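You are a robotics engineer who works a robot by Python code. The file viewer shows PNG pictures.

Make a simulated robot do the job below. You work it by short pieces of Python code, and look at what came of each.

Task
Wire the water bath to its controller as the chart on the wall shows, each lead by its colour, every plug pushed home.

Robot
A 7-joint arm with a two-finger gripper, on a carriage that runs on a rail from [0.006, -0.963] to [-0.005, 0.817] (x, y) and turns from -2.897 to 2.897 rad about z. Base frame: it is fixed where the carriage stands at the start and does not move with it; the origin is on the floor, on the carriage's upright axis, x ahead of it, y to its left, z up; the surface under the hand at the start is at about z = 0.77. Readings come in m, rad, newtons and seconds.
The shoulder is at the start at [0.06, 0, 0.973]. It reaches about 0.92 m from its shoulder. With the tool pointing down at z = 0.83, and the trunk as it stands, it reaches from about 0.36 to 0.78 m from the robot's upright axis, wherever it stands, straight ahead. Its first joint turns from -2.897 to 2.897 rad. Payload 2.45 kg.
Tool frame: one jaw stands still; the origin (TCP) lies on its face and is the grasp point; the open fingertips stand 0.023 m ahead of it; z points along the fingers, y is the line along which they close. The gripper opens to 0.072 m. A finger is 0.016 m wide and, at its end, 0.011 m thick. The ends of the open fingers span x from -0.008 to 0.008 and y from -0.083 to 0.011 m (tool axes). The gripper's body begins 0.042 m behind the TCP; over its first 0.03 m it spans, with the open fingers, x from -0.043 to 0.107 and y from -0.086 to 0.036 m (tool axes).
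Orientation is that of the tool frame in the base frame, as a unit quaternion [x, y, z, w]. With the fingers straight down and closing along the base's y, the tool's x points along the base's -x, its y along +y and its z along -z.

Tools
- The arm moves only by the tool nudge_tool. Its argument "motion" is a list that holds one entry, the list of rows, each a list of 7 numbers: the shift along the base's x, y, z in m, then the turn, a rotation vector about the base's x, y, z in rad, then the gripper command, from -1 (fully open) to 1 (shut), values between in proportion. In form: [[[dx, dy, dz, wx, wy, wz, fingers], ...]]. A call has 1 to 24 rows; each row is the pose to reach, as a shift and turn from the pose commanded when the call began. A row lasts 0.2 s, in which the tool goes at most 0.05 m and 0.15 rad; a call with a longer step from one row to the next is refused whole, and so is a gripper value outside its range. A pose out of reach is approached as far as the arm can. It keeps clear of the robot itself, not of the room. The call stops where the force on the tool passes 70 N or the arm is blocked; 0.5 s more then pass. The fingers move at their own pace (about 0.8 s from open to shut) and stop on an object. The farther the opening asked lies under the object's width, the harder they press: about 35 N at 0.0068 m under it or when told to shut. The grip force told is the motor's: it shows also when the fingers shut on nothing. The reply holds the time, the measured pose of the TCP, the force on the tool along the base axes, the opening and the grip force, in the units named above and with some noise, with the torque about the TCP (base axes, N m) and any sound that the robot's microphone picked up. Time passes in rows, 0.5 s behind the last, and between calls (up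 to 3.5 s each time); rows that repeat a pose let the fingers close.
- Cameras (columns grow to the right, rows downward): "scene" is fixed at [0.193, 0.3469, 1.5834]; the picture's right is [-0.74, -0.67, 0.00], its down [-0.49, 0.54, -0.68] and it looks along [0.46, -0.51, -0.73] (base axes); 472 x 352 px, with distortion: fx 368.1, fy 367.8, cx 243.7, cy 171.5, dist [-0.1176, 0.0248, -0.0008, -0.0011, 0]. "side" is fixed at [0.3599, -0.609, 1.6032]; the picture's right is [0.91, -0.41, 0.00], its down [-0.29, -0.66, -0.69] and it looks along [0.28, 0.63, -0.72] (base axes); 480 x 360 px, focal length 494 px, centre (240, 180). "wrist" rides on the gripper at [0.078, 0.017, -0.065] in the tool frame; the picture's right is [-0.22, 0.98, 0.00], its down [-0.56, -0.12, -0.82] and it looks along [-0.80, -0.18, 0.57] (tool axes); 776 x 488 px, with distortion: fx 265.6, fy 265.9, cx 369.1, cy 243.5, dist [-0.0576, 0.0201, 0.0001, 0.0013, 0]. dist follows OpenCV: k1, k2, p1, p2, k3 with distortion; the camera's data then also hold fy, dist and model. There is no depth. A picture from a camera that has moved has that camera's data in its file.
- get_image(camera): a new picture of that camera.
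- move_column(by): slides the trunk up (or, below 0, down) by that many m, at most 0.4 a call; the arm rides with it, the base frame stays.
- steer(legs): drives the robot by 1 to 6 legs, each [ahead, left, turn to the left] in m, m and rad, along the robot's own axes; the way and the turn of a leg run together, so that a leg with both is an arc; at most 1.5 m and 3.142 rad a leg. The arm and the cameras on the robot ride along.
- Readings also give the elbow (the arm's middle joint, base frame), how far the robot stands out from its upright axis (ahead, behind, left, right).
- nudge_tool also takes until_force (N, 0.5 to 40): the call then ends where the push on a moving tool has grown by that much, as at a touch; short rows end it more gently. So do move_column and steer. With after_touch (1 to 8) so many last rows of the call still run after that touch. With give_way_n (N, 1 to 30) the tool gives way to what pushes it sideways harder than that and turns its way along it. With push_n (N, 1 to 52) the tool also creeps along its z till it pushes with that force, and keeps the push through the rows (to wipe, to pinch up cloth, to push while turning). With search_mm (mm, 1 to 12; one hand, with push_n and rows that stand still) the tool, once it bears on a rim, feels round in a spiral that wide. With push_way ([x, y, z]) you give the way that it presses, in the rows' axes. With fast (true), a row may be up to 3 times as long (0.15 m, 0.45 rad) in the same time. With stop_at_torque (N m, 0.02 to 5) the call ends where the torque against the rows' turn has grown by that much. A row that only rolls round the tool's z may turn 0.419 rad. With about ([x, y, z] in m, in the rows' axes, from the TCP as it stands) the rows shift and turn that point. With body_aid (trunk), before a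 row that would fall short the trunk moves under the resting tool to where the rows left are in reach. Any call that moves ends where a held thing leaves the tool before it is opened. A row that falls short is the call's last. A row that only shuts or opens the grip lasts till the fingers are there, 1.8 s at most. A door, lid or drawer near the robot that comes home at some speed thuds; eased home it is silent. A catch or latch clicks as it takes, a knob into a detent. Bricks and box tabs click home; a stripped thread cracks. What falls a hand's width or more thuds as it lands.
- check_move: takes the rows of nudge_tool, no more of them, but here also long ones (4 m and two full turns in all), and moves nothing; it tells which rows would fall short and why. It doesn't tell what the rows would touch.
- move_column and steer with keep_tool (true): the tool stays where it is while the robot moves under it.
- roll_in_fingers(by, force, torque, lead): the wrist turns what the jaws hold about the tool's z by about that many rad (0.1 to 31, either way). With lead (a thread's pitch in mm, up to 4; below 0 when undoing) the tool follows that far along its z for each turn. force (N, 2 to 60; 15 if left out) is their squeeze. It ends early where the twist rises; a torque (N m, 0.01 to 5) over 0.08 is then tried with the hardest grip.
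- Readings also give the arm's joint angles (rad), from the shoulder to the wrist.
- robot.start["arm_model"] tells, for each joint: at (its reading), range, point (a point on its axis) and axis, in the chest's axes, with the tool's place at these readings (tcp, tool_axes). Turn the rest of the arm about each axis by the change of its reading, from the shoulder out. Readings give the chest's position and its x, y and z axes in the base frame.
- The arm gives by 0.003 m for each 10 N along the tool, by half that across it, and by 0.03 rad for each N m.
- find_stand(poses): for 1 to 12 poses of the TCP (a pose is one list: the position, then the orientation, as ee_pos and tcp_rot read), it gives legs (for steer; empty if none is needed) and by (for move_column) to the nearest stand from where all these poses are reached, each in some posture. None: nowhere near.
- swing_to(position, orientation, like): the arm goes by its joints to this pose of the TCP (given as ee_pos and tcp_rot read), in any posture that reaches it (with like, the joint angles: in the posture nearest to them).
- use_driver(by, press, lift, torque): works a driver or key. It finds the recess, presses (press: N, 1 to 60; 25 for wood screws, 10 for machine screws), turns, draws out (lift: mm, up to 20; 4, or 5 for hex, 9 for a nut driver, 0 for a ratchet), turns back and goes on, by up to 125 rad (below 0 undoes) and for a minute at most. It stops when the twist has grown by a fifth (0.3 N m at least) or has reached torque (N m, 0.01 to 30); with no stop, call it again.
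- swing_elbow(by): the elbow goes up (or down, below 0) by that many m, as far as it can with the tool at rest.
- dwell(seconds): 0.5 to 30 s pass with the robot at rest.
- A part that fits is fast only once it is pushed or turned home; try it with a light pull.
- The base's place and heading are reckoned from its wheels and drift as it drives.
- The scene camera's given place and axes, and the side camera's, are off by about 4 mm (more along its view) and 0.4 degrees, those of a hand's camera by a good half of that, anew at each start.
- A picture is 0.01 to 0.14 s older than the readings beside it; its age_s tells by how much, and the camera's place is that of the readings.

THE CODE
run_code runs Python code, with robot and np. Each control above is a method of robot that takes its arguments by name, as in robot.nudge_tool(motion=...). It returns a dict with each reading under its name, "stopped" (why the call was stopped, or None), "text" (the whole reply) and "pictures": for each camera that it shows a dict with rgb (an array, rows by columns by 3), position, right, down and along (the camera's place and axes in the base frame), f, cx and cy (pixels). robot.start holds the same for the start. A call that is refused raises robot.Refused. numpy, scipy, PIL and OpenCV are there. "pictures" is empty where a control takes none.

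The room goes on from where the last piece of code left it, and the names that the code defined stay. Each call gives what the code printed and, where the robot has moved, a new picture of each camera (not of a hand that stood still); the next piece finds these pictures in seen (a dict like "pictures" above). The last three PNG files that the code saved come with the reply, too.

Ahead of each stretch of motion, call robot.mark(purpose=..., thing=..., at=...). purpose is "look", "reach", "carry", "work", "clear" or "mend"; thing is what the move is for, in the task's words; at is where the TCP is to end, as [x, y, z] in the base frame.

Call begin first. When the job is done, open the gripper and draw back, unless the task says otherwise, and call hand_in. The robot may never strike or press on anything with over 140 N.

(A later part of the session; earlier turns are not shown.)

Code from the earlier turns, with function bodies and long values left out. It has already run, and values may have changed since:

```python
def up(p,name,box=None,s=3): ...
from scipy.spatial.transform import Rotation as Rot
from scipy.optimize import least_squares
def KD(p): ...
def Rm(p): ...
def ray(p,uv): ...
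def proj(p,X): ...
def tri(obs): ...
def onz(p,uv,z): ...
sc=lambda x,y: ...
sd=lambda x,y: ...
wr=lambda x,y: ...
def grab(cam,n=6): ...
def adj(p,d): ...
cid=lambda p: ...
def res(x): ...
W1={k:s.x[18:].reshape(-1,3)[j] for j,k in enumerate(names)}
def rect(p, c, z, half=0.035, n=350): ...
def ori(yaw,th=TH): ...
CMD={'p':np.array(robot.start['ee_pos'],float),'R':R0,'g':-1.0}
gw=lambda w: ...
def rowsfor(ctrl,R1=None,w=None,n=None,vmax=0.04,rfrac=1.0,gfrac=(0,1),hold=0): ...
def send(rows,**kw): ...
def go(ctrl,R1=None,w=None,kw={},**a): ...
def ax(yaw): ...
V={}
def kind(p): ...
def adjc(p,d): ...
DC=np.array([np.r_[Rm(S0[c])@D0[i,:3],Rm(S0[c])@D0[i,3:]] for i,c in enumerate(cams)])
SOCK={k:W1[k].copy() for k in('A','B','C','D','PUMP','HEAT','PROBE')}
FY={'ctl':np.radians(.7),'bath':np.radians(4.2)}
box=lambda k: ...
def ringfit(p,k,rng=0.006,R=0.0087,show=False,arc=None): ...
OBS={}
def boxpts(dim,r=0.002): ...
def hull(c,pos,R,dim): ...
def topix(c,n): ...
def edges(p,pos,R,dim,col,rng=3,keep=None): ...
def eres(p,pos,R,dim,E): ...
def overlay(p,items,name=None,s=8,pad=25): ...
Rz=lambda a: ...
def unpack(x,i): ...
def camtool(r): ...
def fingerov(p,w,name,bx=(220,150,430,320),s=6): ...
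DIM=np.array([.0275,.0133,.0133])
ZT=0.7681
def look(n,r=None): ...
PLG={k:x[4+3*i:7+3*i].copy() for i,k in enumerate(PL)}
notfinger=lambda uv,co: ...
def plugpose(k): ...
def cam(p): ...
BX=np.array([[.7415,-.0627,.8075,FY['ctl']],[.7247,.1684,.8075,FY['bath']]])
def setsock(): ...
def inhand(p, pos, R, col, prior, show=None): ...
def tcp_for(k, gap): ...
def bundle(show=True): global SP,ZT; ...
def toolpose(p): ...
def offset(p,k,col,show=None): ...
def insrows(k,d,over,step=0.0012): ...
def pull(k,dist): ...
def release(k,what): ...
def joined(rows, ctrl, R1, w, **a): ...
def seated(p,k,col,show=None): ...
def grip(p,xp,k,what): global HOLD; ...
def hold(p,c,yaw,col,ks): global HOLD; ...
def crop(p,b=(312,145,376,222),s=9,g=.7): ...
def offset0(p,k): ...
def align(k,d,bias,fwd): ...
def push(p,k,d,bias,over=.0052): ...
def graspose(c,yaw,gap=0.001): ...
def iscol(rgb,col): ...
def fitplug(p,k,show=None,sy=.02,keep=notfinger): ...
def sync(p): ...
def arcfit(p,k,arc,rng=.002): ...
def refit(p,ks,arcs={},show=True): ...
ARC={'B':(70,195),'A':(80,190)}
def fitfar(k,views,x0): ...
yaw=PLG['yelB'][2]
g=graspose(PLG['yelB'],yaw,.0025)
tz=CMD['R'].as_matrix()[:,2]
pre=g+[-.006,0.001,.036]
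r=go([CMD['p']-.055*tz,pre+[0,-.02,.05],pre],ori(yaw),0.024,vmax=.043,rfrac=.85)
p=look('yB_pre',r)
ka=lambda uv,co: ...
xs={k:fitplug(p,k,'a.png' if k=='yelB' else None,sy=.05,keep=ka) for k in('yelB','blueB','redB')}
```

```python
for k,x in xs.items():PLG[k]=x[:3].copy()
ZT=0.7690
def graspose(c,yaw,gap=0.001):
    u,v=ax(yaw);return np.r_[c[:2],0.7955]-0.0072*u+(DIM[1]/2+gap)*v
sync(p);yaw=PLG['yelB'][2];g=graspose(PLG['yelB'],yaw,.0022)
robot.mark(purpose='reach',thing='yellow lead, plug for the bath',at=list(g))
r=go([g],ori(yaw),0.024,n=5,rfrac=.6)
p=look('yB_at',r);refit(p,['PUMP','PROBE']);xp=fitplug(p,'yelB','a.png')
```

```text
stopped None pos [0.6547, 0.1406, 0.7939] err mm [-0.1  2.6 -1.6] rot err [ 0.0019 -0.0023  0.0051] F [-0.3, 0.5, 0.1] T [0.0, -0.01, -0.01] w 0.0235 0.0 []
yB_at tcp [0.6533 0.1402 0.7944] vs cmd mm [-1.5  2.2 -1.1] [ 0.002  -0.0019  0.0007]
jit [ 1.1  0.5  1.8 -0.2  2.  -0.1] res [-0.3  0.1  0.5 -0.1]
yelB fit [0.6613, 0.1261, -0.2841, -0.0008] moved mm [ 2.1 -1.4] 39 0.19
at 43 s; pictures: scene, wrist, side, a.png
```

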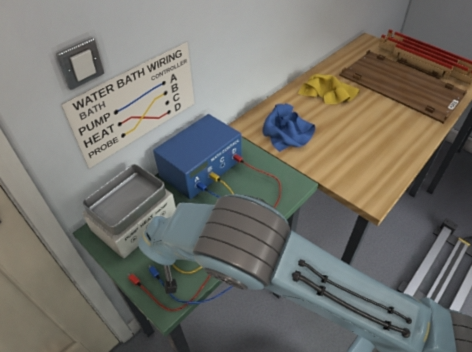

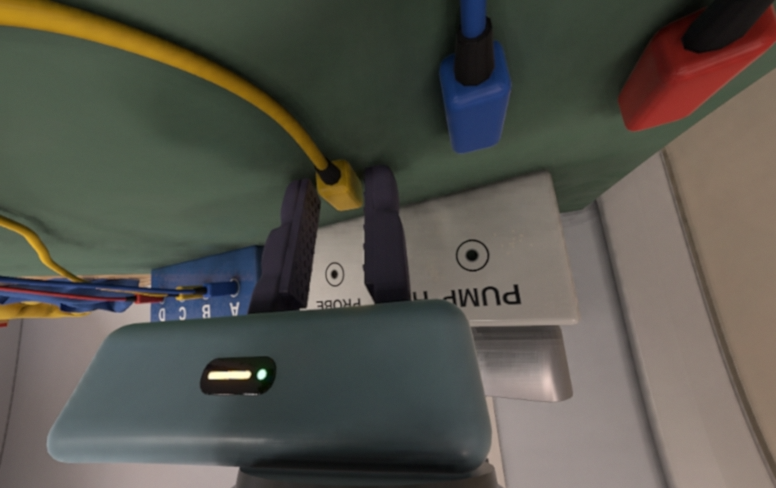

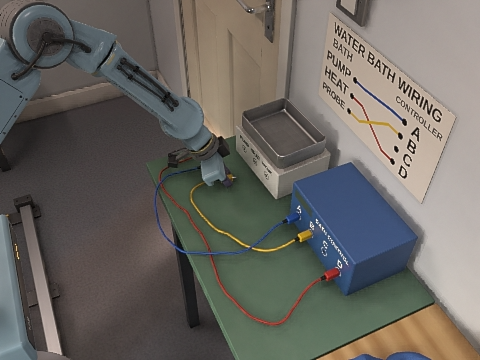

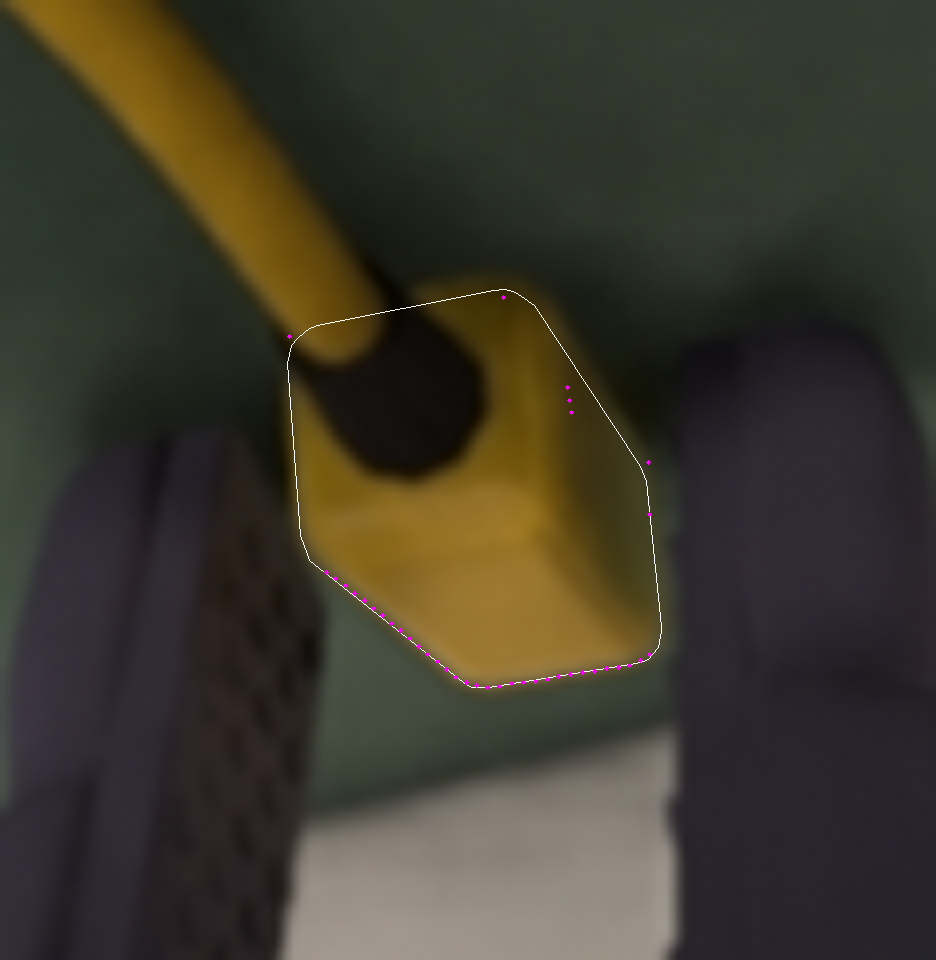

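```python
def iscol(rgb,col):
    r,g,b=rgb[...,0],rgb[...,1],rgb[...,2]
    return {'y':(r>1.8*b)&(g>1.5*b)&(r>g)&(r>36),'b':(b>1.5*r)&(b>1.22*g)&(b>28),'r':(r>1.3*g)&(r>1.3*b)&(r>30)}[col]
for n in('yB_pre','yB_at'):
    for k in('PUMP','PROBE'):OBS[n,k]=ringfit(V[n],k,show=True)
for n in('bC_ins','bC_ins2','bC_in'):
    for k in('C','D','PROBE'):OBS[n,k]=ringfit(V[n],k)
for n in('rC_at',):
    for k in('C','D'):OBS[n,k]=ringfit(V[n],k)
def bundle2():
    wv=sorted({n for n,k in OBS if kind(V[n])==2})
    def setx(x):
        DC[:]=x[:18].reshape(3,6);BX[:]=x[18:26].reshape(2,4);setsock()
        for i,n in enumerate(wv):V[n]['jit']=x[26+6*i:32+6*i].copy()
    D1=DC.copy()
    def f(x):
        setx(x);r=[];C={n:cam(V[n]) for n in {n for n,k in OBS}}
        for (n,k),uv in OBS.items(): r.append((proj(C[n],SOCK[k])-uv)/(.1 if kind(V[n])==2 and n!='w0' else .3))
        for i,(a,b) in enumerate([(.004,.005),(.004,.005),(.00005,.002)]): r+=[(DC-D1)[i,:3]/a,(DC-D1)[i,3:]/b]
        for n in wv:r.append(V[n]['jit']/np.r_[[.0007]*3,[.002]*3])
        return np.concatenate(r)
    s=least_squares(f,np.r_[DC.ravel(),BX.ravel(),np.ravel([V[n].get('jit',np.zeros(6)) for n in wv])],loss='soft_l1',x_scale=1e-3,max_nfev=12);setx(s.x)
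    print(DC[2].round(4),BX.round(4).tolist(),{n:(V[n]['jit']*1e3).round(1).tolist() for n in wv})
bundle2()
xs={k:fitplug(p,k,'a.png' if k=='yelB' else None,sy=.05,keep=(notfinger if k=='yelB' else ka)) for k in('yelB','blueB','redB')}
xq={k:fitplug(V['yB_pre'],k,None,sy=.05,keep=ka) for k in('yelB','blueB','redB')}
overlay(p,[(np.r_[x[:2],ZT+DIM[2]/2+x[3]],Rz(x[2]),DIM,None) for x in xs.values()],'b.png',3,12);
print(toolpose(p)[0])
```

```text
PUMP [ 0.01 -0.03  8.57] -62.3
PROBE [-0.01  0.04  8.49] -55.7
PUMP [ 0.01 -0.    8.59] -66.3
PROBE [-0.05  0.    8.54] -57.8
[-0.0004  0.0002  0.0001 -0.0012  0.0031  0.0007] [[0.7411, -0.0622, 0.8078, 0.0098], [0.7238, 0.169, 0.8081, 0.0816]] {'bC_in': [-0.1, -0.2, 0.3, 0.4, 0.1, 0.9], 'bC_ins': [-0.8, -0.3, 0.3, 0.2, -1.0, 0.2], 'bC_ins2': [0.4, -0.4, -0.1, 0.6, 0.1, 1.4], 'rC_at': [0.4, 0.6, -0.4, -0.6, 0.6, -0.3], 'w0': [0.2, 0.1, 0.2, -1.1, -1.1, -1.0], 'yB_at': [0.6, 0.5, 1.2, -0.7, 1.2, -0.4], 'yB_pre': [0.2, 0.4, 0.0, -0.1, 0.1, 0.9], 'yC_at': [-0.5, -0.4, -0.3, 0.6, 0.1, 0.3], 'yC_grip': [-0.4, -0.1, -1.0, 0.1, 0.3, -0.4], 'yC_ins': [0.5, -0.1, 0.1, 0.1, 0.6, 0.2], 'yC_pre': [-0.3, 0.1, -0.3, -0.2, 0.4, -1.3]}
yelB fit [0.6574, 0.1282, -0.2871, 0.0005] moved mm [-1.8  0.7] 61 0.18
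blueB fit [0.6338, 0.1842, -0.1249, -0.0001] moved mm [ 1.  -0.2] 186 0.49
redB fit [0.6521, 0.2296, 0.0658, 0.0001] moved mm [-0.7 -0.4] 153 0.17
yelB fit [0.658, 0.1276, -0.2918, 0.0009] moved mm [-1.2  0.1] 102 0.23
blueB fit [0.6319, 0.1843, -0.1211, 0.0015] moved mm [-0.9 -0.2] 112 0.16
redB fit [0.6516, 0.2296, 0.0337, 0.0006] moved mm [-1.2 -0.3] 86 0.19
[0.65471346 0.14018974 0.79481129]
at 43 s; pictures: a.png, b.png
```

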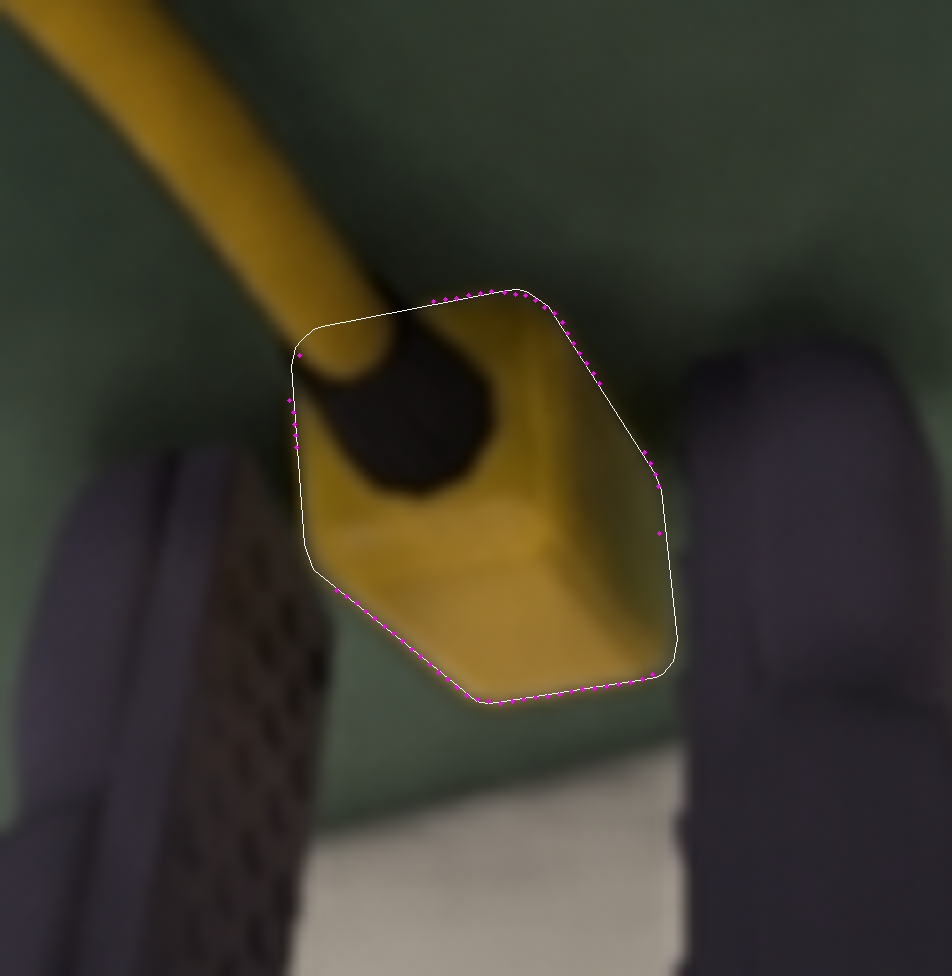

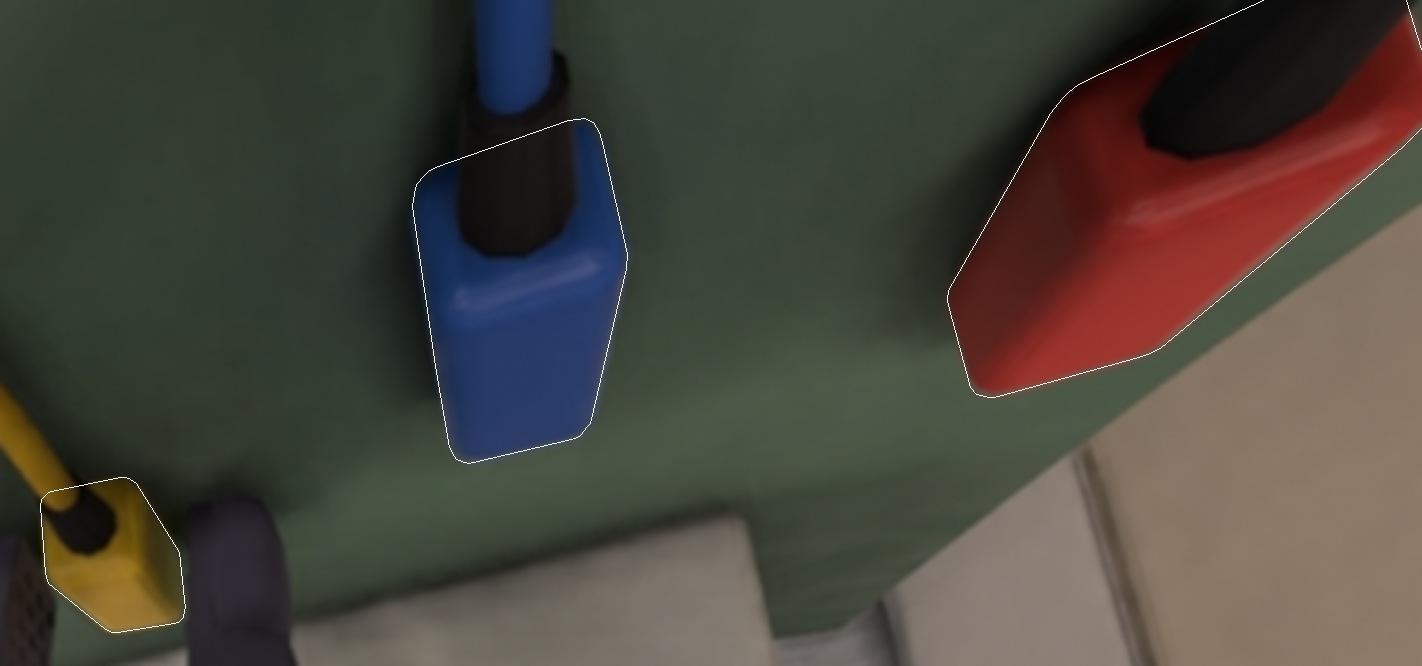

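```python
for k in('blueB','redB'):PLG[k]=xs[k][:3].copy()
xp=xs['yelB'].copy();xp[0]=.6578;xp[1]=.128;sync(p)
p,r,c=grip(p,xp,'yelB','yellow lead, plug for the bath')
hold(p,c,xp[2],'y',['PUMP','PROBE']);sync(p)
if 0.010<r['width']<0.015 and r['gripper_force']>25:
    tp,Rt=tcp_for('PROBE',0.0155);tp=tp+[0,0,.0005];u,v=ax(FY['bath'])
    robot.mark(purpose='carry',thing='yellow lead, plug to bath socket PROBE',at=list(tp))
    r=go([CMD['p']+[0,0,.03],tp-.025*u+[0,0,.002],tp],Rt,vmax=0.02,rfrac=.9)
    p=look('yB_ins',r);refit(p,['HEAT','PUMP']);up(p,'b.png',(240,90,620,300),3.5)
    d,a=offset(p,'PROBE','y','a.png');offset0(p,'PROBE')
```

```text
gap to fixed jaw 4.2 ahead 6.4 z 0.7948
stopped None pos [0.6516, 0.1368, 0.795] err mm [-1.   0.   0.2] rot err [ 0.0031 -0.0005 -0.0011] F [0.2, -0.3, -0.1] T [0.0, 0.02, -0.02] w 0.0127 34.6 []
yelB_grip tcp [0.6511 0.1353 0.7945] vs cmd mm [-1.5 -1.5 -0.3] [ 0.0031 -0.0009  0.0005]
jit [ 1.3  0.1  0.  -0.3  1.7 -0.5] res [ 0.  -0.1  0.1  0.1]
plug shift mm [-0.06  0.09  0.27] deg [ 0.3  -0.47  0.22] 27 med res 0.2
hold [ 0.0014 -0.007   0.0205]
stopped None pos [0.694, 0.0727, 0.8273] err mm [-0.3 -0.5 -0.2] rot err [0.0002 0.0026 0.0028] F [-0.6, -0.9, -0.1] T [0.0, -0.01, -0.01] w 0.0127 34.9 []
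yB_ins tcp [0.6929 0.0737 0.8277] vs cmd mm [-1.5  0.5  0.1] [-0.0019  0.0043  0.0032]
jit [-0.8  0.5 -0.1 -0.4 -0.4 -0.3] res [-0.1  0.1  0.1 -0.1]
plug shift mm [ 0.21  0.34 -0.02] deg [0.7  0.6  0.82] 42 med res 0.24
socket minus pin tip (along, left, up) mm [ 7.97 -0.51 -0.9 ] plug yaw/pitch off deg [ 1.07 -0.38] tcp vs cmd [-1.6 -0.4  0.6]
socket minus pin tip (along, left, up) mm [ 8.17  0.16 -1.15] plug yaw/pitch off deg [0.25 0.21] tcp vs cmd [-1.6 -0.4  0.6]
at 46 s; pictures: scene, wrist, side, b.png, a.png
```

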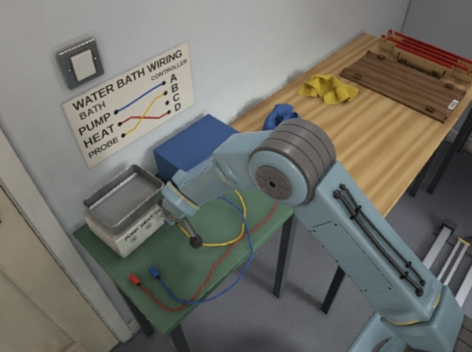

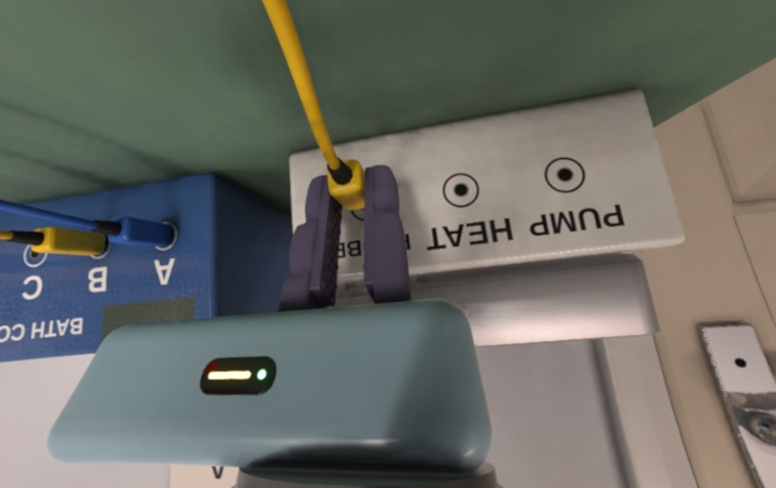

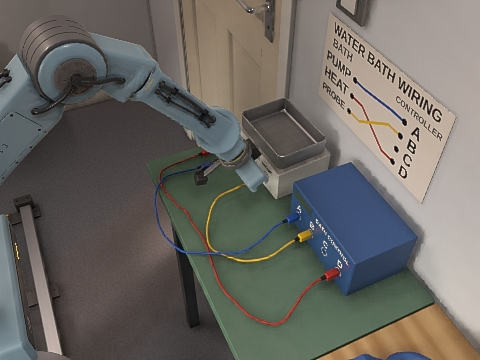

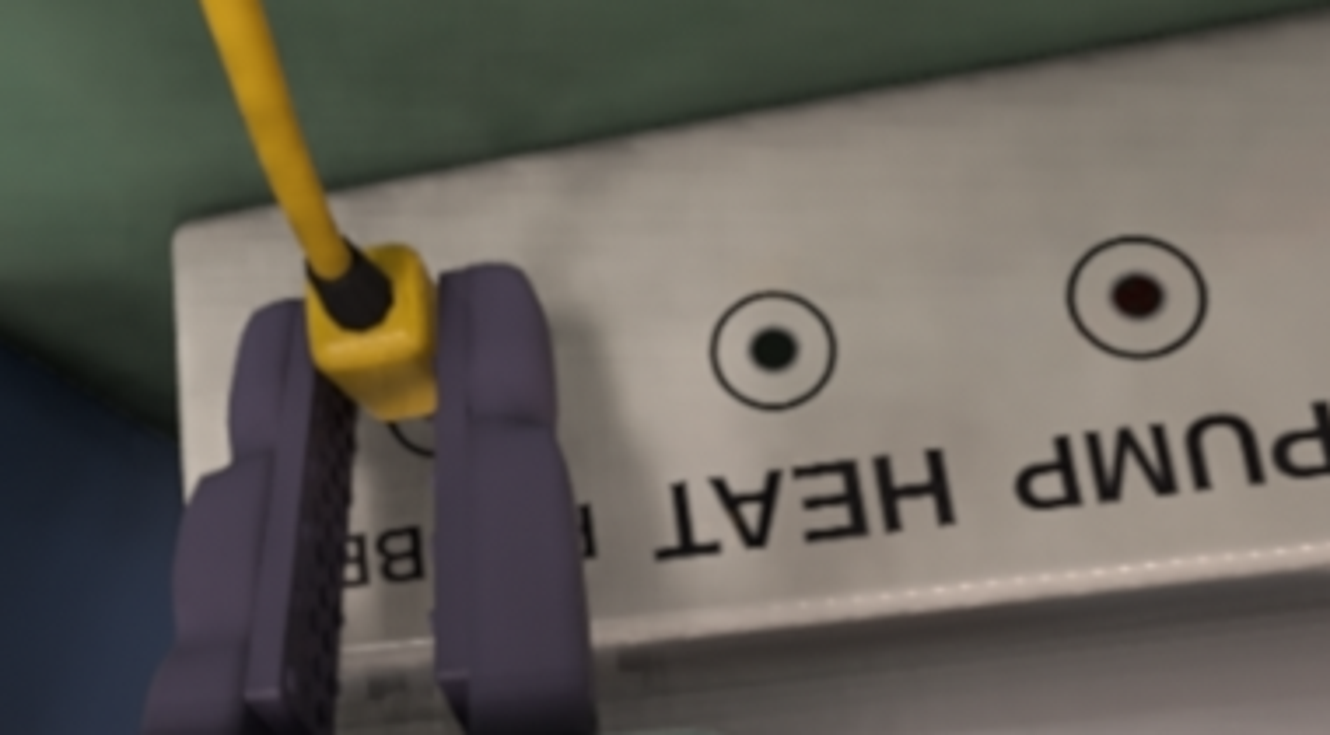

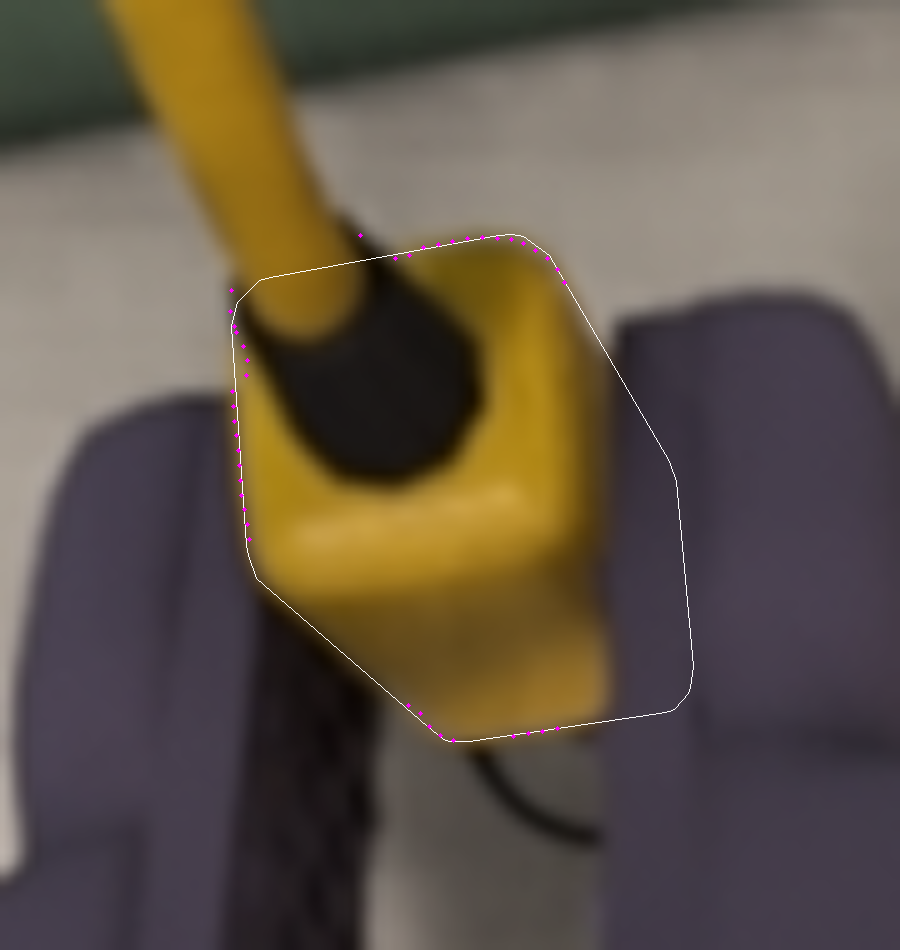

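```python
def off2(p,k,col):
    d1,_=offset(p,k,col);d0=offset0(p,k)[0];return np.array([d0[0],.7*d0[1]+.3*d1[1],.5*(d0[2]+d1[2])])
bias=(-.0001,-.0007);d=off2(p,'PROBE','y')
robot.mark(purpose='work',thing='yellow plug into bath socket PROBE',at=list(toolpose(p)[0]+u*(d[0]+.008)))
r=align('PROBE',d,bias,d[0]-.0028)
p=look('yB_ins2',r);refit(p,['HEAT','PUMP']);d=off2(p,'PROBE','y')
if np.hypot(d[1]-bias[0],d[2]-bias[1])<.001:
    CMD['p']=toolpose(p)[0]-.001*u
    r=push(p,'PROBE',d,bias)
    p=look('yB_in',r);refit(p,['HEAT','PUMP']);d=off2(p,'PROBE','y')
up(p,'b.png',(240,120,420,260),7)
```

```text
plug shift mm [ 0.21  0.34 -0.02] deg [0.7  0.6  0.82] 42 med res 0.24
socket minus pin tip (along, left, up) mm [ 7.97 -0.51 -0.9 ] plug yaw/pitch off deg [ 1.07 -0.38] tcp vs cmd [-1.6 -0.4  0.6]
socket minus pin tip (along, left, up) mm [ 8.17  0.16 -1.15] plug yaw/pitch off deg [0.25 0.21] tcp vs cmd [-1.6 -0.4  0.6]
stopped None pos [0.6994, 0.0735, 0.8266] err mm [-0.3 -0.2 -0.6] rot err [-0.0014  0.0045  0.0004] F [0.7, 0.6, -0.8] T [0.0, 0.0, 0.0] w 0.0127 34.6 []
yB_ins2 tcp [0.6988 0.0747 0.8267] vs cmd mm [-0.9  1.  -0.5] [-0.0039  0.0034  0.0016]
jit [-1.3  0.6 -0.7 -0.2 -0.5  1. ] res [-0.4 -0.2  0.3  0.2]
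plug shift mm [0.23 0.15 0.02] deg [ 0.63  0.29 -0.11] 34 med res 0.26
socket minus pin tip (along, left, up) mm [ 2.67  0.04 -0.24] plug yaw/pitch off deg [ 0.04 -0.04] tcp vs cmd [-1.7 -0.4  0.1]
socket minus pin tip (along, left, up) mm [ 2.9   0.14 -0.34] plug yaw/pitch off deg [0.15 0.25] tcp vs cmd [-1.7 -0.4  0.1]
stopped None pos [0.7086, 0.0758, 0.8282] err mm [-5.3  1.   0.5] rot err [-0.0005  0.0172 -0.0054] F [-20.4, -0.9, 1.1] T [0.02, 0.22, -0.07] w 0.0127 34.3 ['heard: snap']
yB_in tcp [0.7086 0.0741 0.829 ] vs cmd mm [-5.3 -0.7  1.4] [-0.002   0.0186 -0.0046]
jit [ 0.5 -0.7 -0.2  0.7  0.2  1. ] res [ 0.  -0.3  0.   0.3]
plug shift mm [0.21 0.12 0.04] deg [ 0.51  0.1  -0.15] 31 med res 0.23
socket minus pin tip (along, left, up) mm [-7.4  -0.4  -0.93] plug yaw/pitch off deg [-0.32 -0.75] tcp vs cmd [-5.6 -0.1  0.7]
socket minus pin tip (along, left, up) mm [-7.2  -0.34 -0.93] plug yaw/pitch off deg [-0.17 -0.65] tcp vs cmd [-5.6 -0.1  0.7]
at 49 s; pictures: scene, wrist, side, b.png
```

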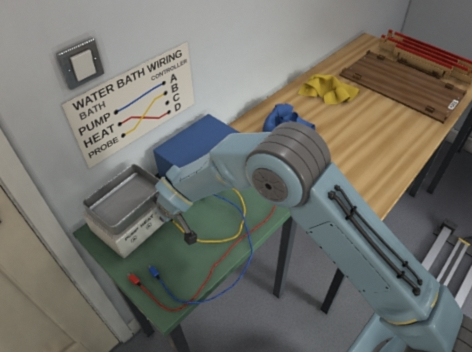

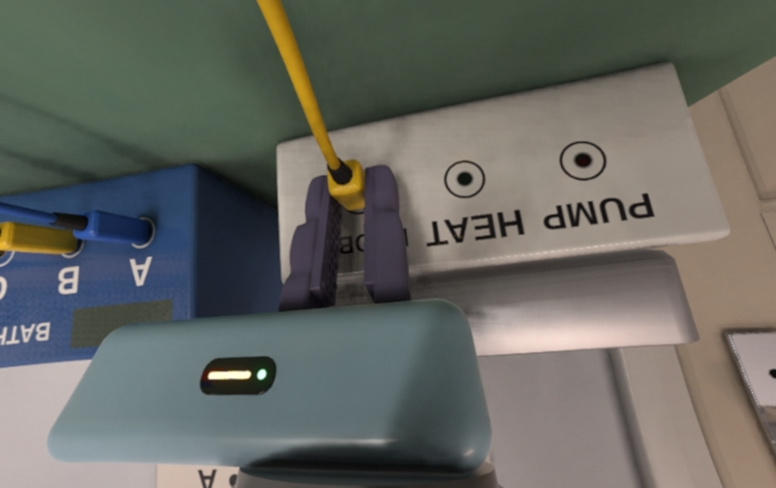

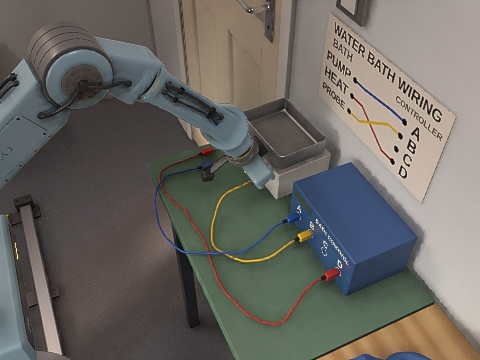

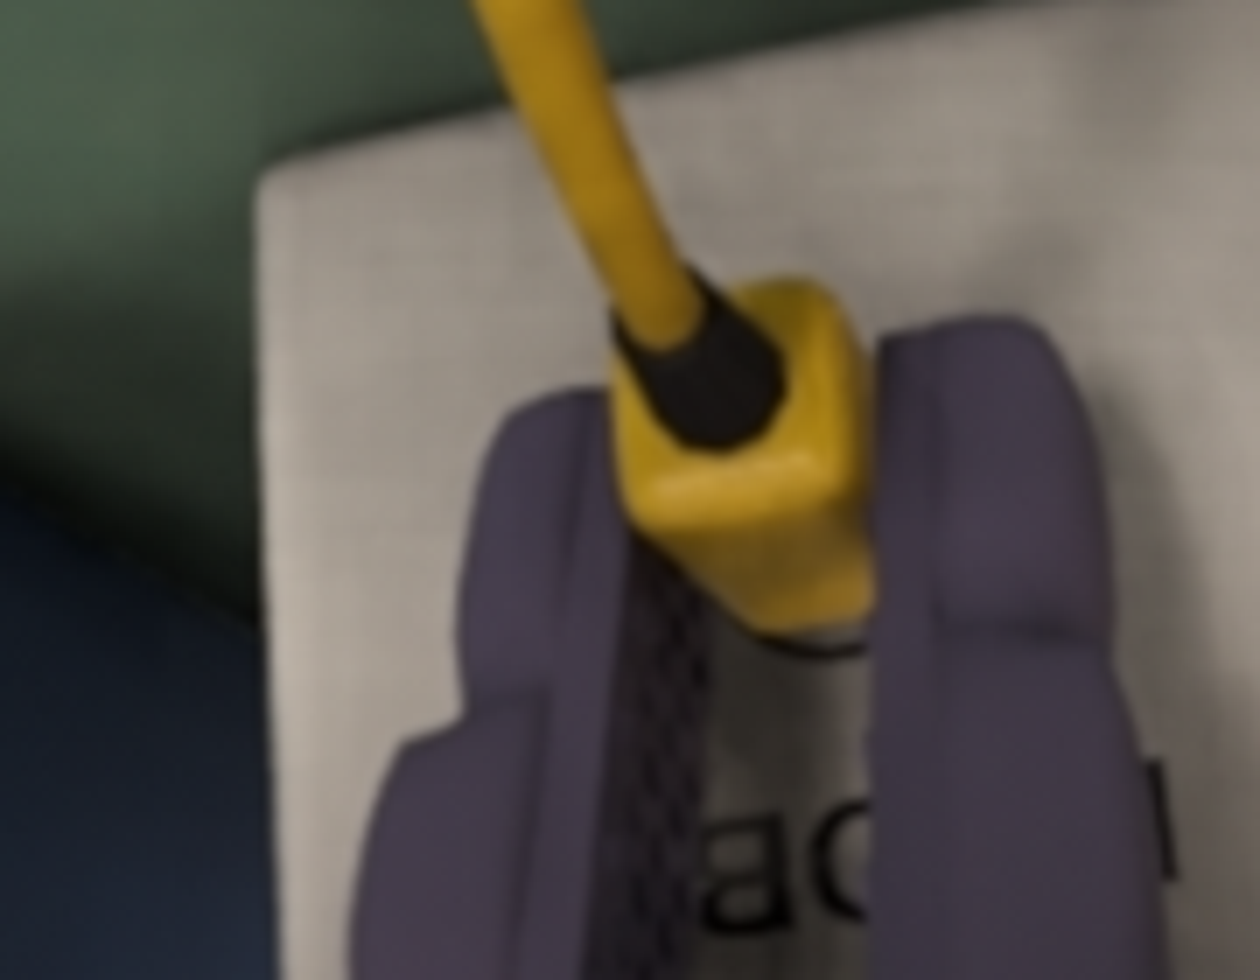

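```python
robot.mark(purpose='work',thing='yellow plug in socket PROBE, light pull to check',at=list(np.array(r['ee_pos'])))
r=pull('PROBE',.0088)
p=look('yB_pull',r);refit(p,['HEAT','PUMP']);d=off2(p,'PROBE','y')
V['sc2']=grab('scene')
for k in('blueB','redB'):
    fitfar(k,['sc1'],PLG[k]);fitfar(k,['sc2'],PLG[k])
up(V['sc2'],'a.png',(100,170,290,330),6)
# attitude of the blue plug on the table, from the close view
q=V['yB_at'];print(inhand.__name__)
def fit6(p,k,pri=np.array([.002,.002,.001,.1,.1,.05])):
    pos,R,_=plugpose(k);x=np.zeros(6);f=lambda x:(pos+R.apply(x[:3]),R*Rot.from_rotvec(x[3:]),DIM)
    for it in range(3):
        E=edges(p,*f(x),k[0],rng=3)
        x=least_squares(lambda x:np.r_[eres(p,*f(x),E)/.7,x/pri],x,loss='soft_l1',x_scale=[1e-3]*3+[.02]*3).x
    print(k,(x[:3]*1e3).round(1),np.degrees(x[3:]).round(1),np.median(abs(eres(p,*f(x),E))).round(2))
fit6(q,'blueB');fit6(q,'redB')
```

```text
stopped None pos [0.7086, 0.0753, 0.8278] err mm [3.4 1.2 0.1] rot err [ 0.0023 -0.0016  0.0033] F [1.5, 1.8, 0.2] T [0.03, -0.04, -0.01] w 0.0127 34.8 ['mean force: [1.72, 1.62, -0.03]']
yB_pull tcp [0.7082 0.0748 0.8273] vs cmd mm [ 3.   0.7 -0.4] [-0.0009  0.0018  0.0021]
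jit [-0.1  0.5 -0.1 -0.2 -0.2  1.2] res [-0.1 -0.2  0.1  0.2]
plug shift mm [ 0.26  0.13 -0.01] deg [ 0.62  0.38 -0.09] 35 med res 0.24
socket minus pin tip (along, left, up) mm [-7.66 -0.49 -0.72] plug yaw/pitch off deg [ 0.1  -0.02] tcp vs cmd [3.  0.5 0.1]
socket minus pin tip (along, left, up) mm [-7.39 -0.4  -0.88] plug yaw/pitch off deg [0.19 0.36] tcp vs cmd [3.  0.5 0.1]
blueB ['sc1'] [ 0.6338  0.1836 -0.129 ] [23]
blueB ['sc2'] [ 0.6368  0.1833 -0.1329] [23]
redB ['sc1'] [0.6531 0.2299 0.07  ] [23]
redB ['sc2'] [0.6532 0.2301 0.0641] [23]
inhand
blueB [ 0.1  0.  -0.1] [-2.   0.5  0.2] 0.34
redB [-0.4 -0.3  0.4] [-0.5  0.8  1.1] 0.13
at 50 s; pictures: scene, wrist, side, a.png
```

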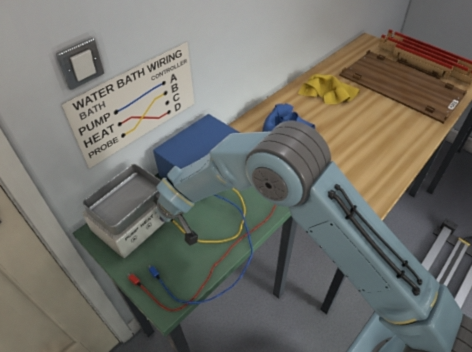

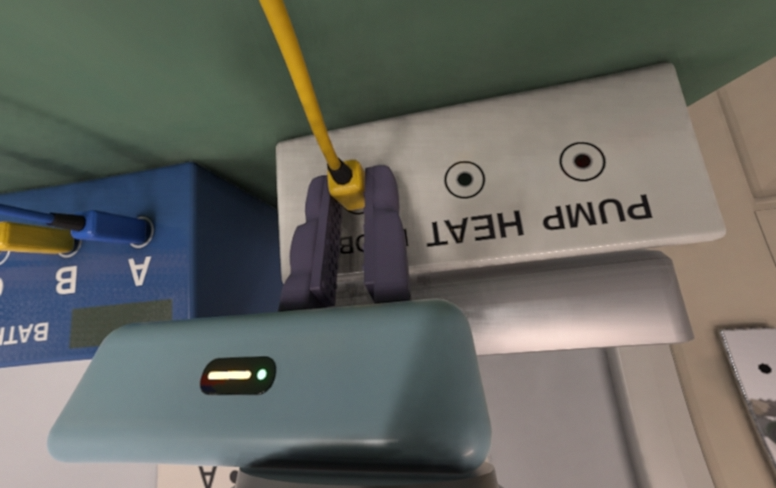

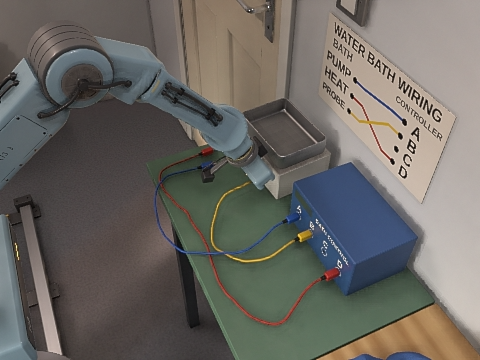

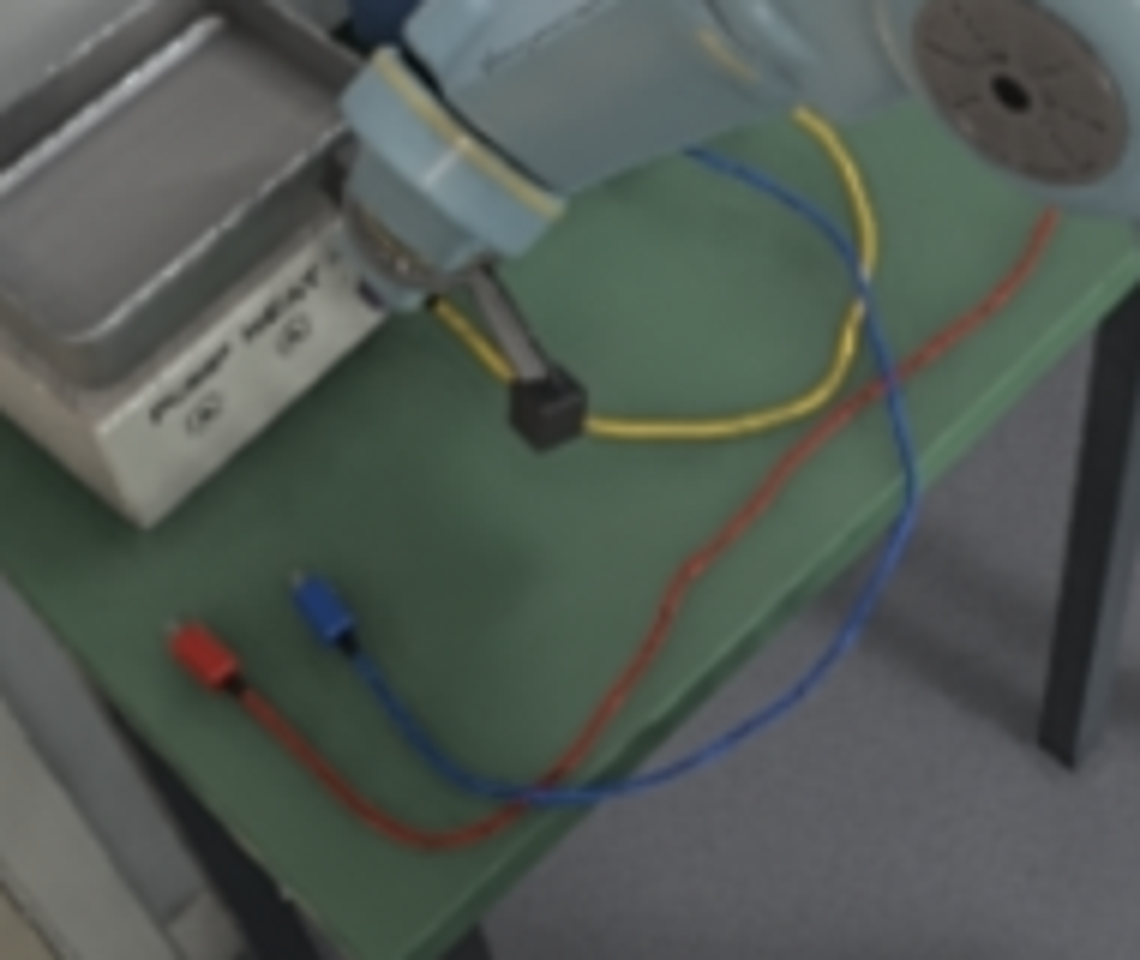

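```python
r=pull('PROBE',.0011)
p=look('yB_pull2',r);refit(p,['HEAT','PUMP']);d=offset0(p,'PROBE')[0]
if d[0]<-.0068:
    r=send(release('PROBE','yellow plug in socket PROBE'))
    p=look('yB_rel',r);refit(p,['HEAT','PUMP']);sync(p)
    yaw=PLG['blueB'][2];g=graspose(PLG['blueB'],yaw,.0033)+[0,0,.0005];tz=CMD['R'].as_matrix()[:,2]
    robot.mark(purpose='reach',thing='blue lead, plug for the bath',at=list(g))
    r=go([CMD['p']-.045*tz,g+[-.004,.0,.068],g+[-.002,0,.025],g],ori(yaw),0.024,vmax=.03,rfrac=.75)
    p=look('bB_at',r);up(p,'b.png',(200,60,700,320),3)
```

```text
stopped None pos [0.7085, 0.0753, 0.8277] err mm [4.4 1.3 0. ] rot err [-0.     -0.0037  0.0048] F [6.4, 1.8, 0.3] T [0.05, -0.09, 0.06] w 0.0127 35.0 ['mean force: [5.86, 1.69, 0.14]']
yB_pull2 tcp [0.7082 0.0741 0.8276] vs cmd mm [ 4.2  0.1 -0. ] [-0.0013 -0.0026  0.0043]
jit [ 0.4 -0.  -0.1  0.3 -0.   1.6] res [-0.  -0.4  0.   0.3]
socket minus pin tip (along, left, up) mm [-7.49 -0.41 -0.88] plug yaw/pitch off deg [0.32 0.59] tcp vs cmd [ 4.1  0.5 -0. ]
stopped None pos [0.7076, 0.0743, 0.8274] err mm [ 2.2 -1.8 -0.3] rot err [ 0.0019 -0.0036 -0.003 ] F [1.2, 1.6, 0.4] T [0.02, 0.04, 0.03] w 0.0237 0.0 []
yB_rel tcp [0.7085 0.0738 0.828 ] vs cmd mm [ 3.1 -2.4  0.3] [-0.002  -0.0019 -0.0051]
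jit [ 0.9 -0.6 -1.   0.9  0.9  1.7] res [-0.1 -0.4  0.1  0.4]
stopped None pos [0.628, 0.1959, 0.7964] err mm [0.1 0.9 0.4] rot err [ 0.0029 -0.0043  0.0002] F [0.1, 0.7, 0.5] T [0.01, -0.03, -0.02] w 0.0237 0.1 []
bB_at tcp [0.6278 0.1938 0.7959] vs cmd mm [-0.1 -1.2 -0.1] [ 0.0013 -0.0024  0.0016]
at 55 s; pictures: scene, wrist, side, b.png
```

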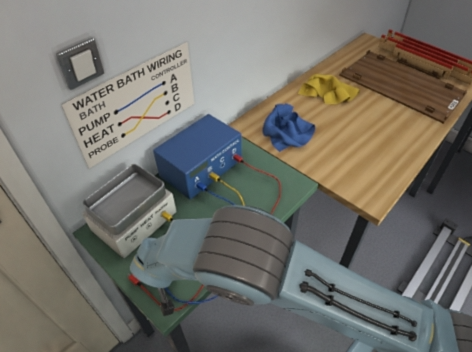

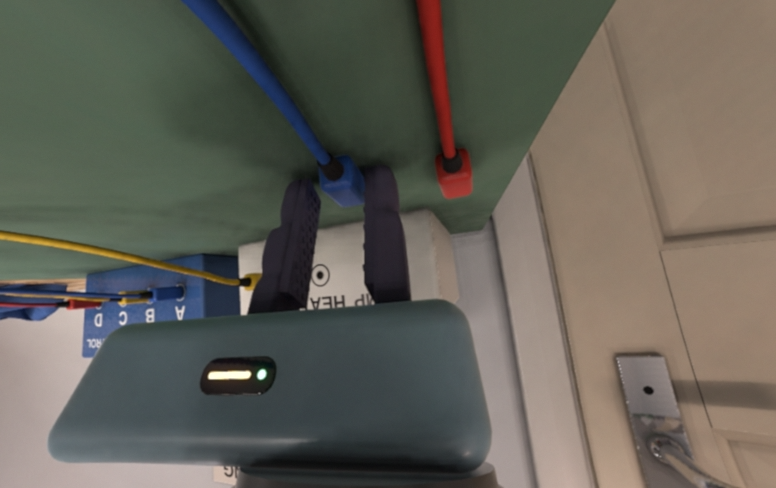

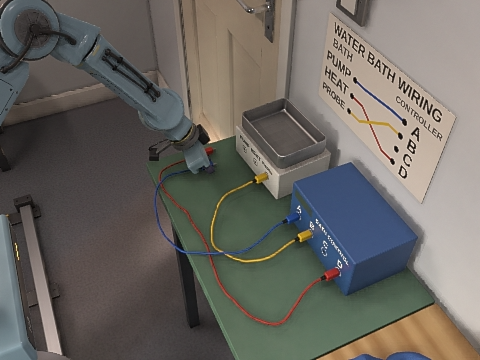

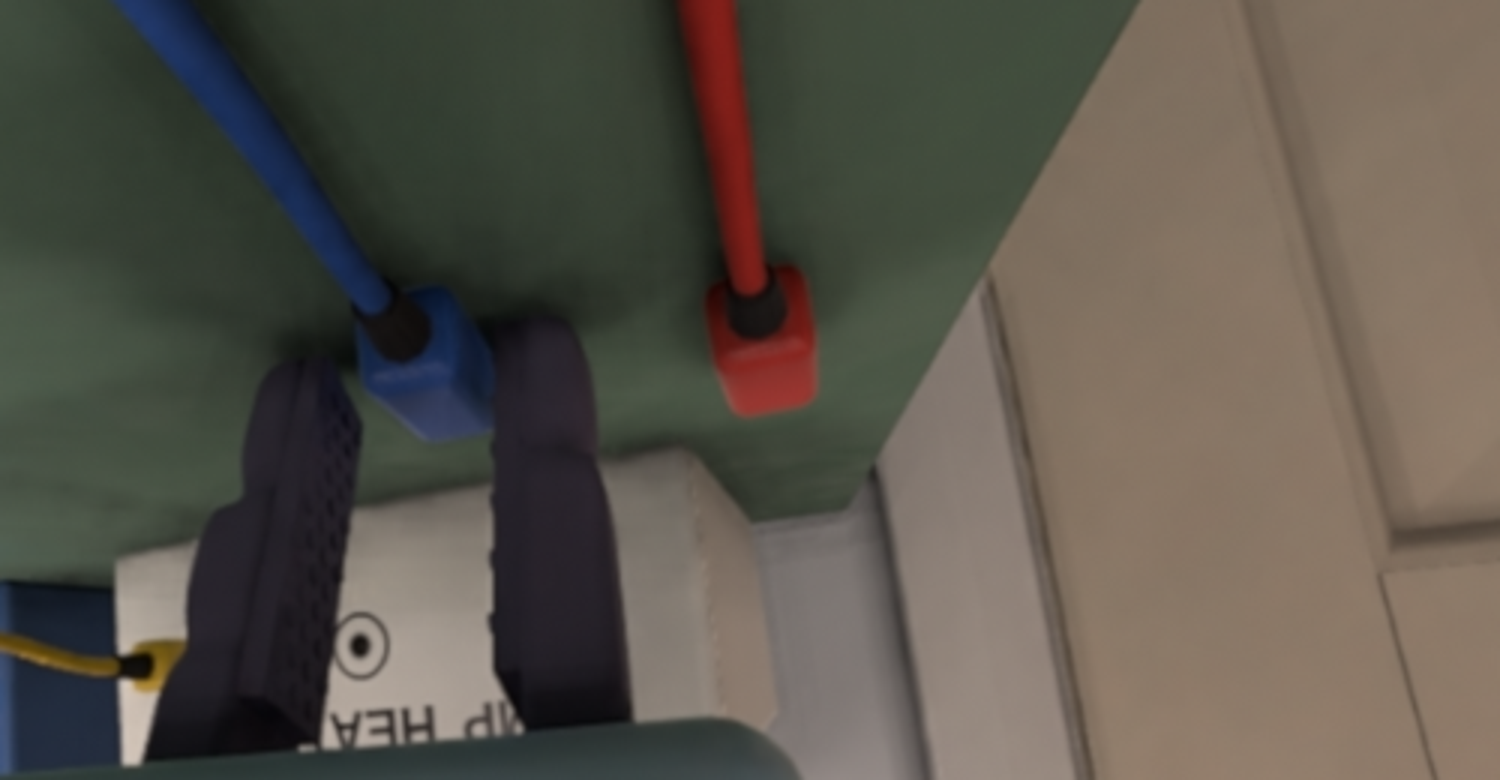

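```python
ringfit(p,'HEAT',show=True);refit(p,['HEAT'])
xp=fitplug(p,'blueB','a.png');xr=fitplug(p,'redB',None,keep=ka);print(toolpose(p)[0])
```

```text
HEAT [-1.8  -0.18  8.57] -45.7
jit [ 1.1  0.   0.2  0.   1.6 -0.2] res [0.1 0. ]
blueB fit [0.6346, 0.1849, -0.0688, -0.0005] moved mm [0.7 0.7] 71 0.29
redB fit [0.6512, 0.2303, 0.0568, 0.0005] moved mm [-0.9  0.7] 89 0.22
[0.62839258 0.19497929 0.79598526]
at 55 s; pictures: a.png
```

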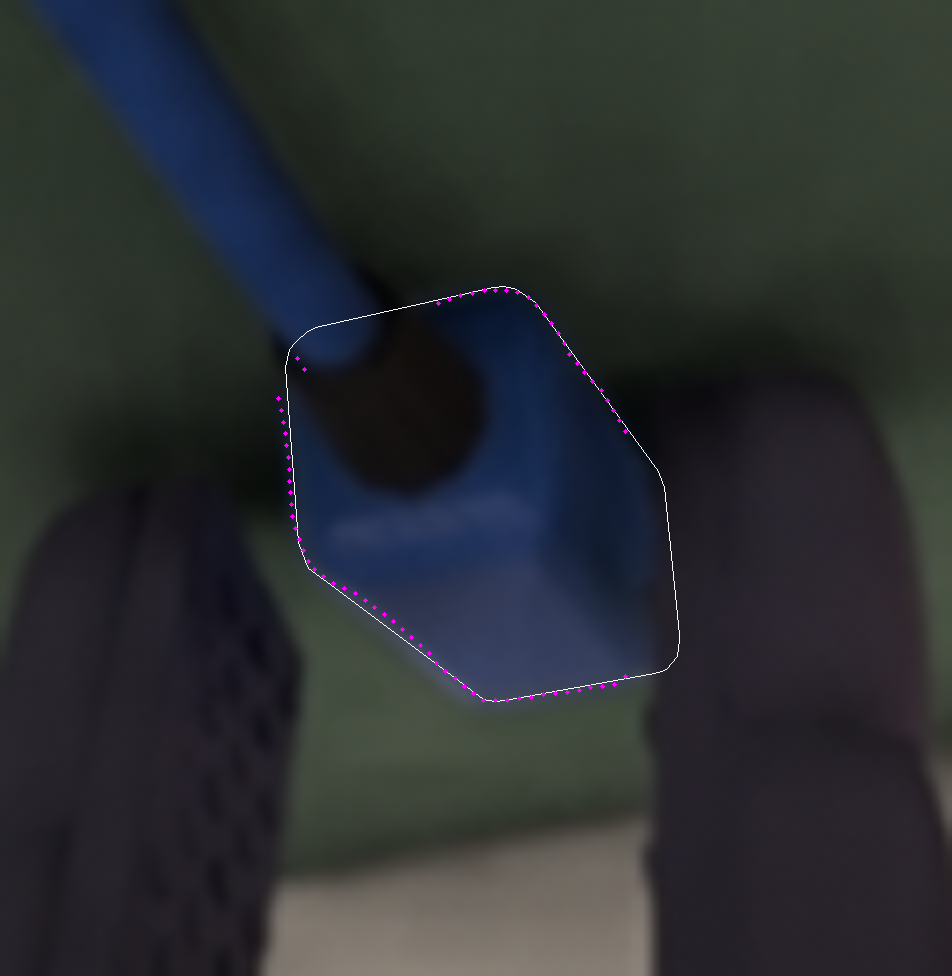

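```python
def iscol(rgb,col):
    r,g,b=rgb[...,0],rgb[...,1],rgb[...,2]
    return {'y':(r>1.8*b)&(g>1.5*b)&(r>g)&(r>36),'b':(b>1.25*r)&(b>1.1*g)&(b>26),'r':(r>1.3*g)&(r>1.3*b)&(r>30)}[col]
xp=fitplug(p,'blueB','c.png',sy=.01);PLG['redB']=np.array([.6516,.2300,.06])
sync(p);t=CMD['p'];u,v=ax(xp[2]);c=np.r_[xp[:2],ZT+DIM[2]/2]
gap=(t-c)@v-DIM[1]/2;al=(c-t)@u;print(gap,al)
dd=-v*(gap-.0003)+u*np.clip(al-.007,-.002,.002)*(abs(al-.007)>.001)+[0,0,-.001]
w=(ori(xp[2])*CMD['R'].inv()).as_rotvec();print(dd,w)
assert np.linalg.norm(dd)<.006 and np.linalg.norm(w)<.05
robot.mark(purpose='reach',thing='blue lead, plug for the bath',at=list(CMD['p']+dd))
row=[float(a) for a in np.r_[dd,w]]
r=send([row+[gw(.016)],row+[1.]]);p=look('blueB_grip',r)
hold(p,c,xp[2],'b',['HEAT']);sync(p)
if 0.010<r['width']<0.015 and r['gripper_force']>25:
    tp,Rt=tcp_for('PUMP',0.0155);tp=tp+[0,0,.0005];u,v=ax(FY['bath'])
    robot.mark(purpose='carry',thing='blue lead, plug to bath socket PUMP',at=list(tp))
    r=go([CMD['p']+[.005,0,.03],tp-.025*u+[0,0,.001],tp],Rt,vmax=0.02,rfrac=.9)
    p=look('bB_ins',r);refit(p,['HEAT'],{'PROBE':(-10,110)});up(p,'b.png',(150,90,530,300),3.5)
    d,a=offset(p,'PUMP','b','a.png');offset0(p,'PUMP')
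```

```text
blueB fit [0.6333, 0.1852, -0.1013, 0.0002] moved mm [-0.5  1. ] 73 0.28
0.0025829685951104337 0.005871063371699139
[-0.00135393 -0.00215716 -0.001     ] [ 0.00000000e+00 -5.55124487e-17  2.36842961e-02]
stopped None pos [0.6268, 0.1941, 0.7946] err mm [-0.2  1.3 -0.4] rot err [-0.0024  0.0003 -0.0002] F [0.5, 0.4, 0.0] T [0.0, -0.01, 0.02] w 0.0128 34.6 []
blueB_grip tcp [0.6277 0.1932 0.7946] vs cmd mm [ 0.7  0.4 -0.4] [-0.0029  0.0026  0.0004]
jit [ 2.2 -3.3  0.9  4.6  3.2  0.5] res [ 0.3 -0.4]
plug shift mm [-0.17  0.07 -0.77] deg [ 0.14 -0.3  -0.05] 4 med res 0.23
hold [ 0.0025 -0.007   0.0169]
stopped None pos [0.6872, 0.1712, 0.8285] err mm [-1.6 -1.9  3.7] rot err [-0.0015 -0.0037  0.0024] F [0.2, -0.1, 0.5] T [-0.01, 0.02, 0.01] w 0.0128 35.3 []
bB_ins tcp [0.6872 0.1704 0.8286] vs cmd mm [-1.6 -2.7  3.8] [-0.0009 -0.004   0.0001]
arc PROBE [0.35 0.07] -31.9
jit [ 0.3 -0.2 -0.6  0.2 -0.5  0.4] res [ 0.2  0.  -0.6 -0.2]
plug shift mm [ 0.14  0.12 -2.49] deg [ 0.44  1.65 -0.12] 24 med res 0.17
socket minus pin tip (along, left, up) mm [ 8.68  2.31 -1.46] plug yaw/pitch off deg [-0.42 -0.77] tcp vs cmd [-2.2 -2.4  3.7]
socket minus pin tip (along, left, up) mm [ 8.85  2.39 -4.6 ] plug yaw/pitch off deg [-0.31  0.87] tcp vs cmd [-2.2 -2.4  3.7]
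at 57 s; pictures: scene, wrist, side, c.png, b.png, a.png
```

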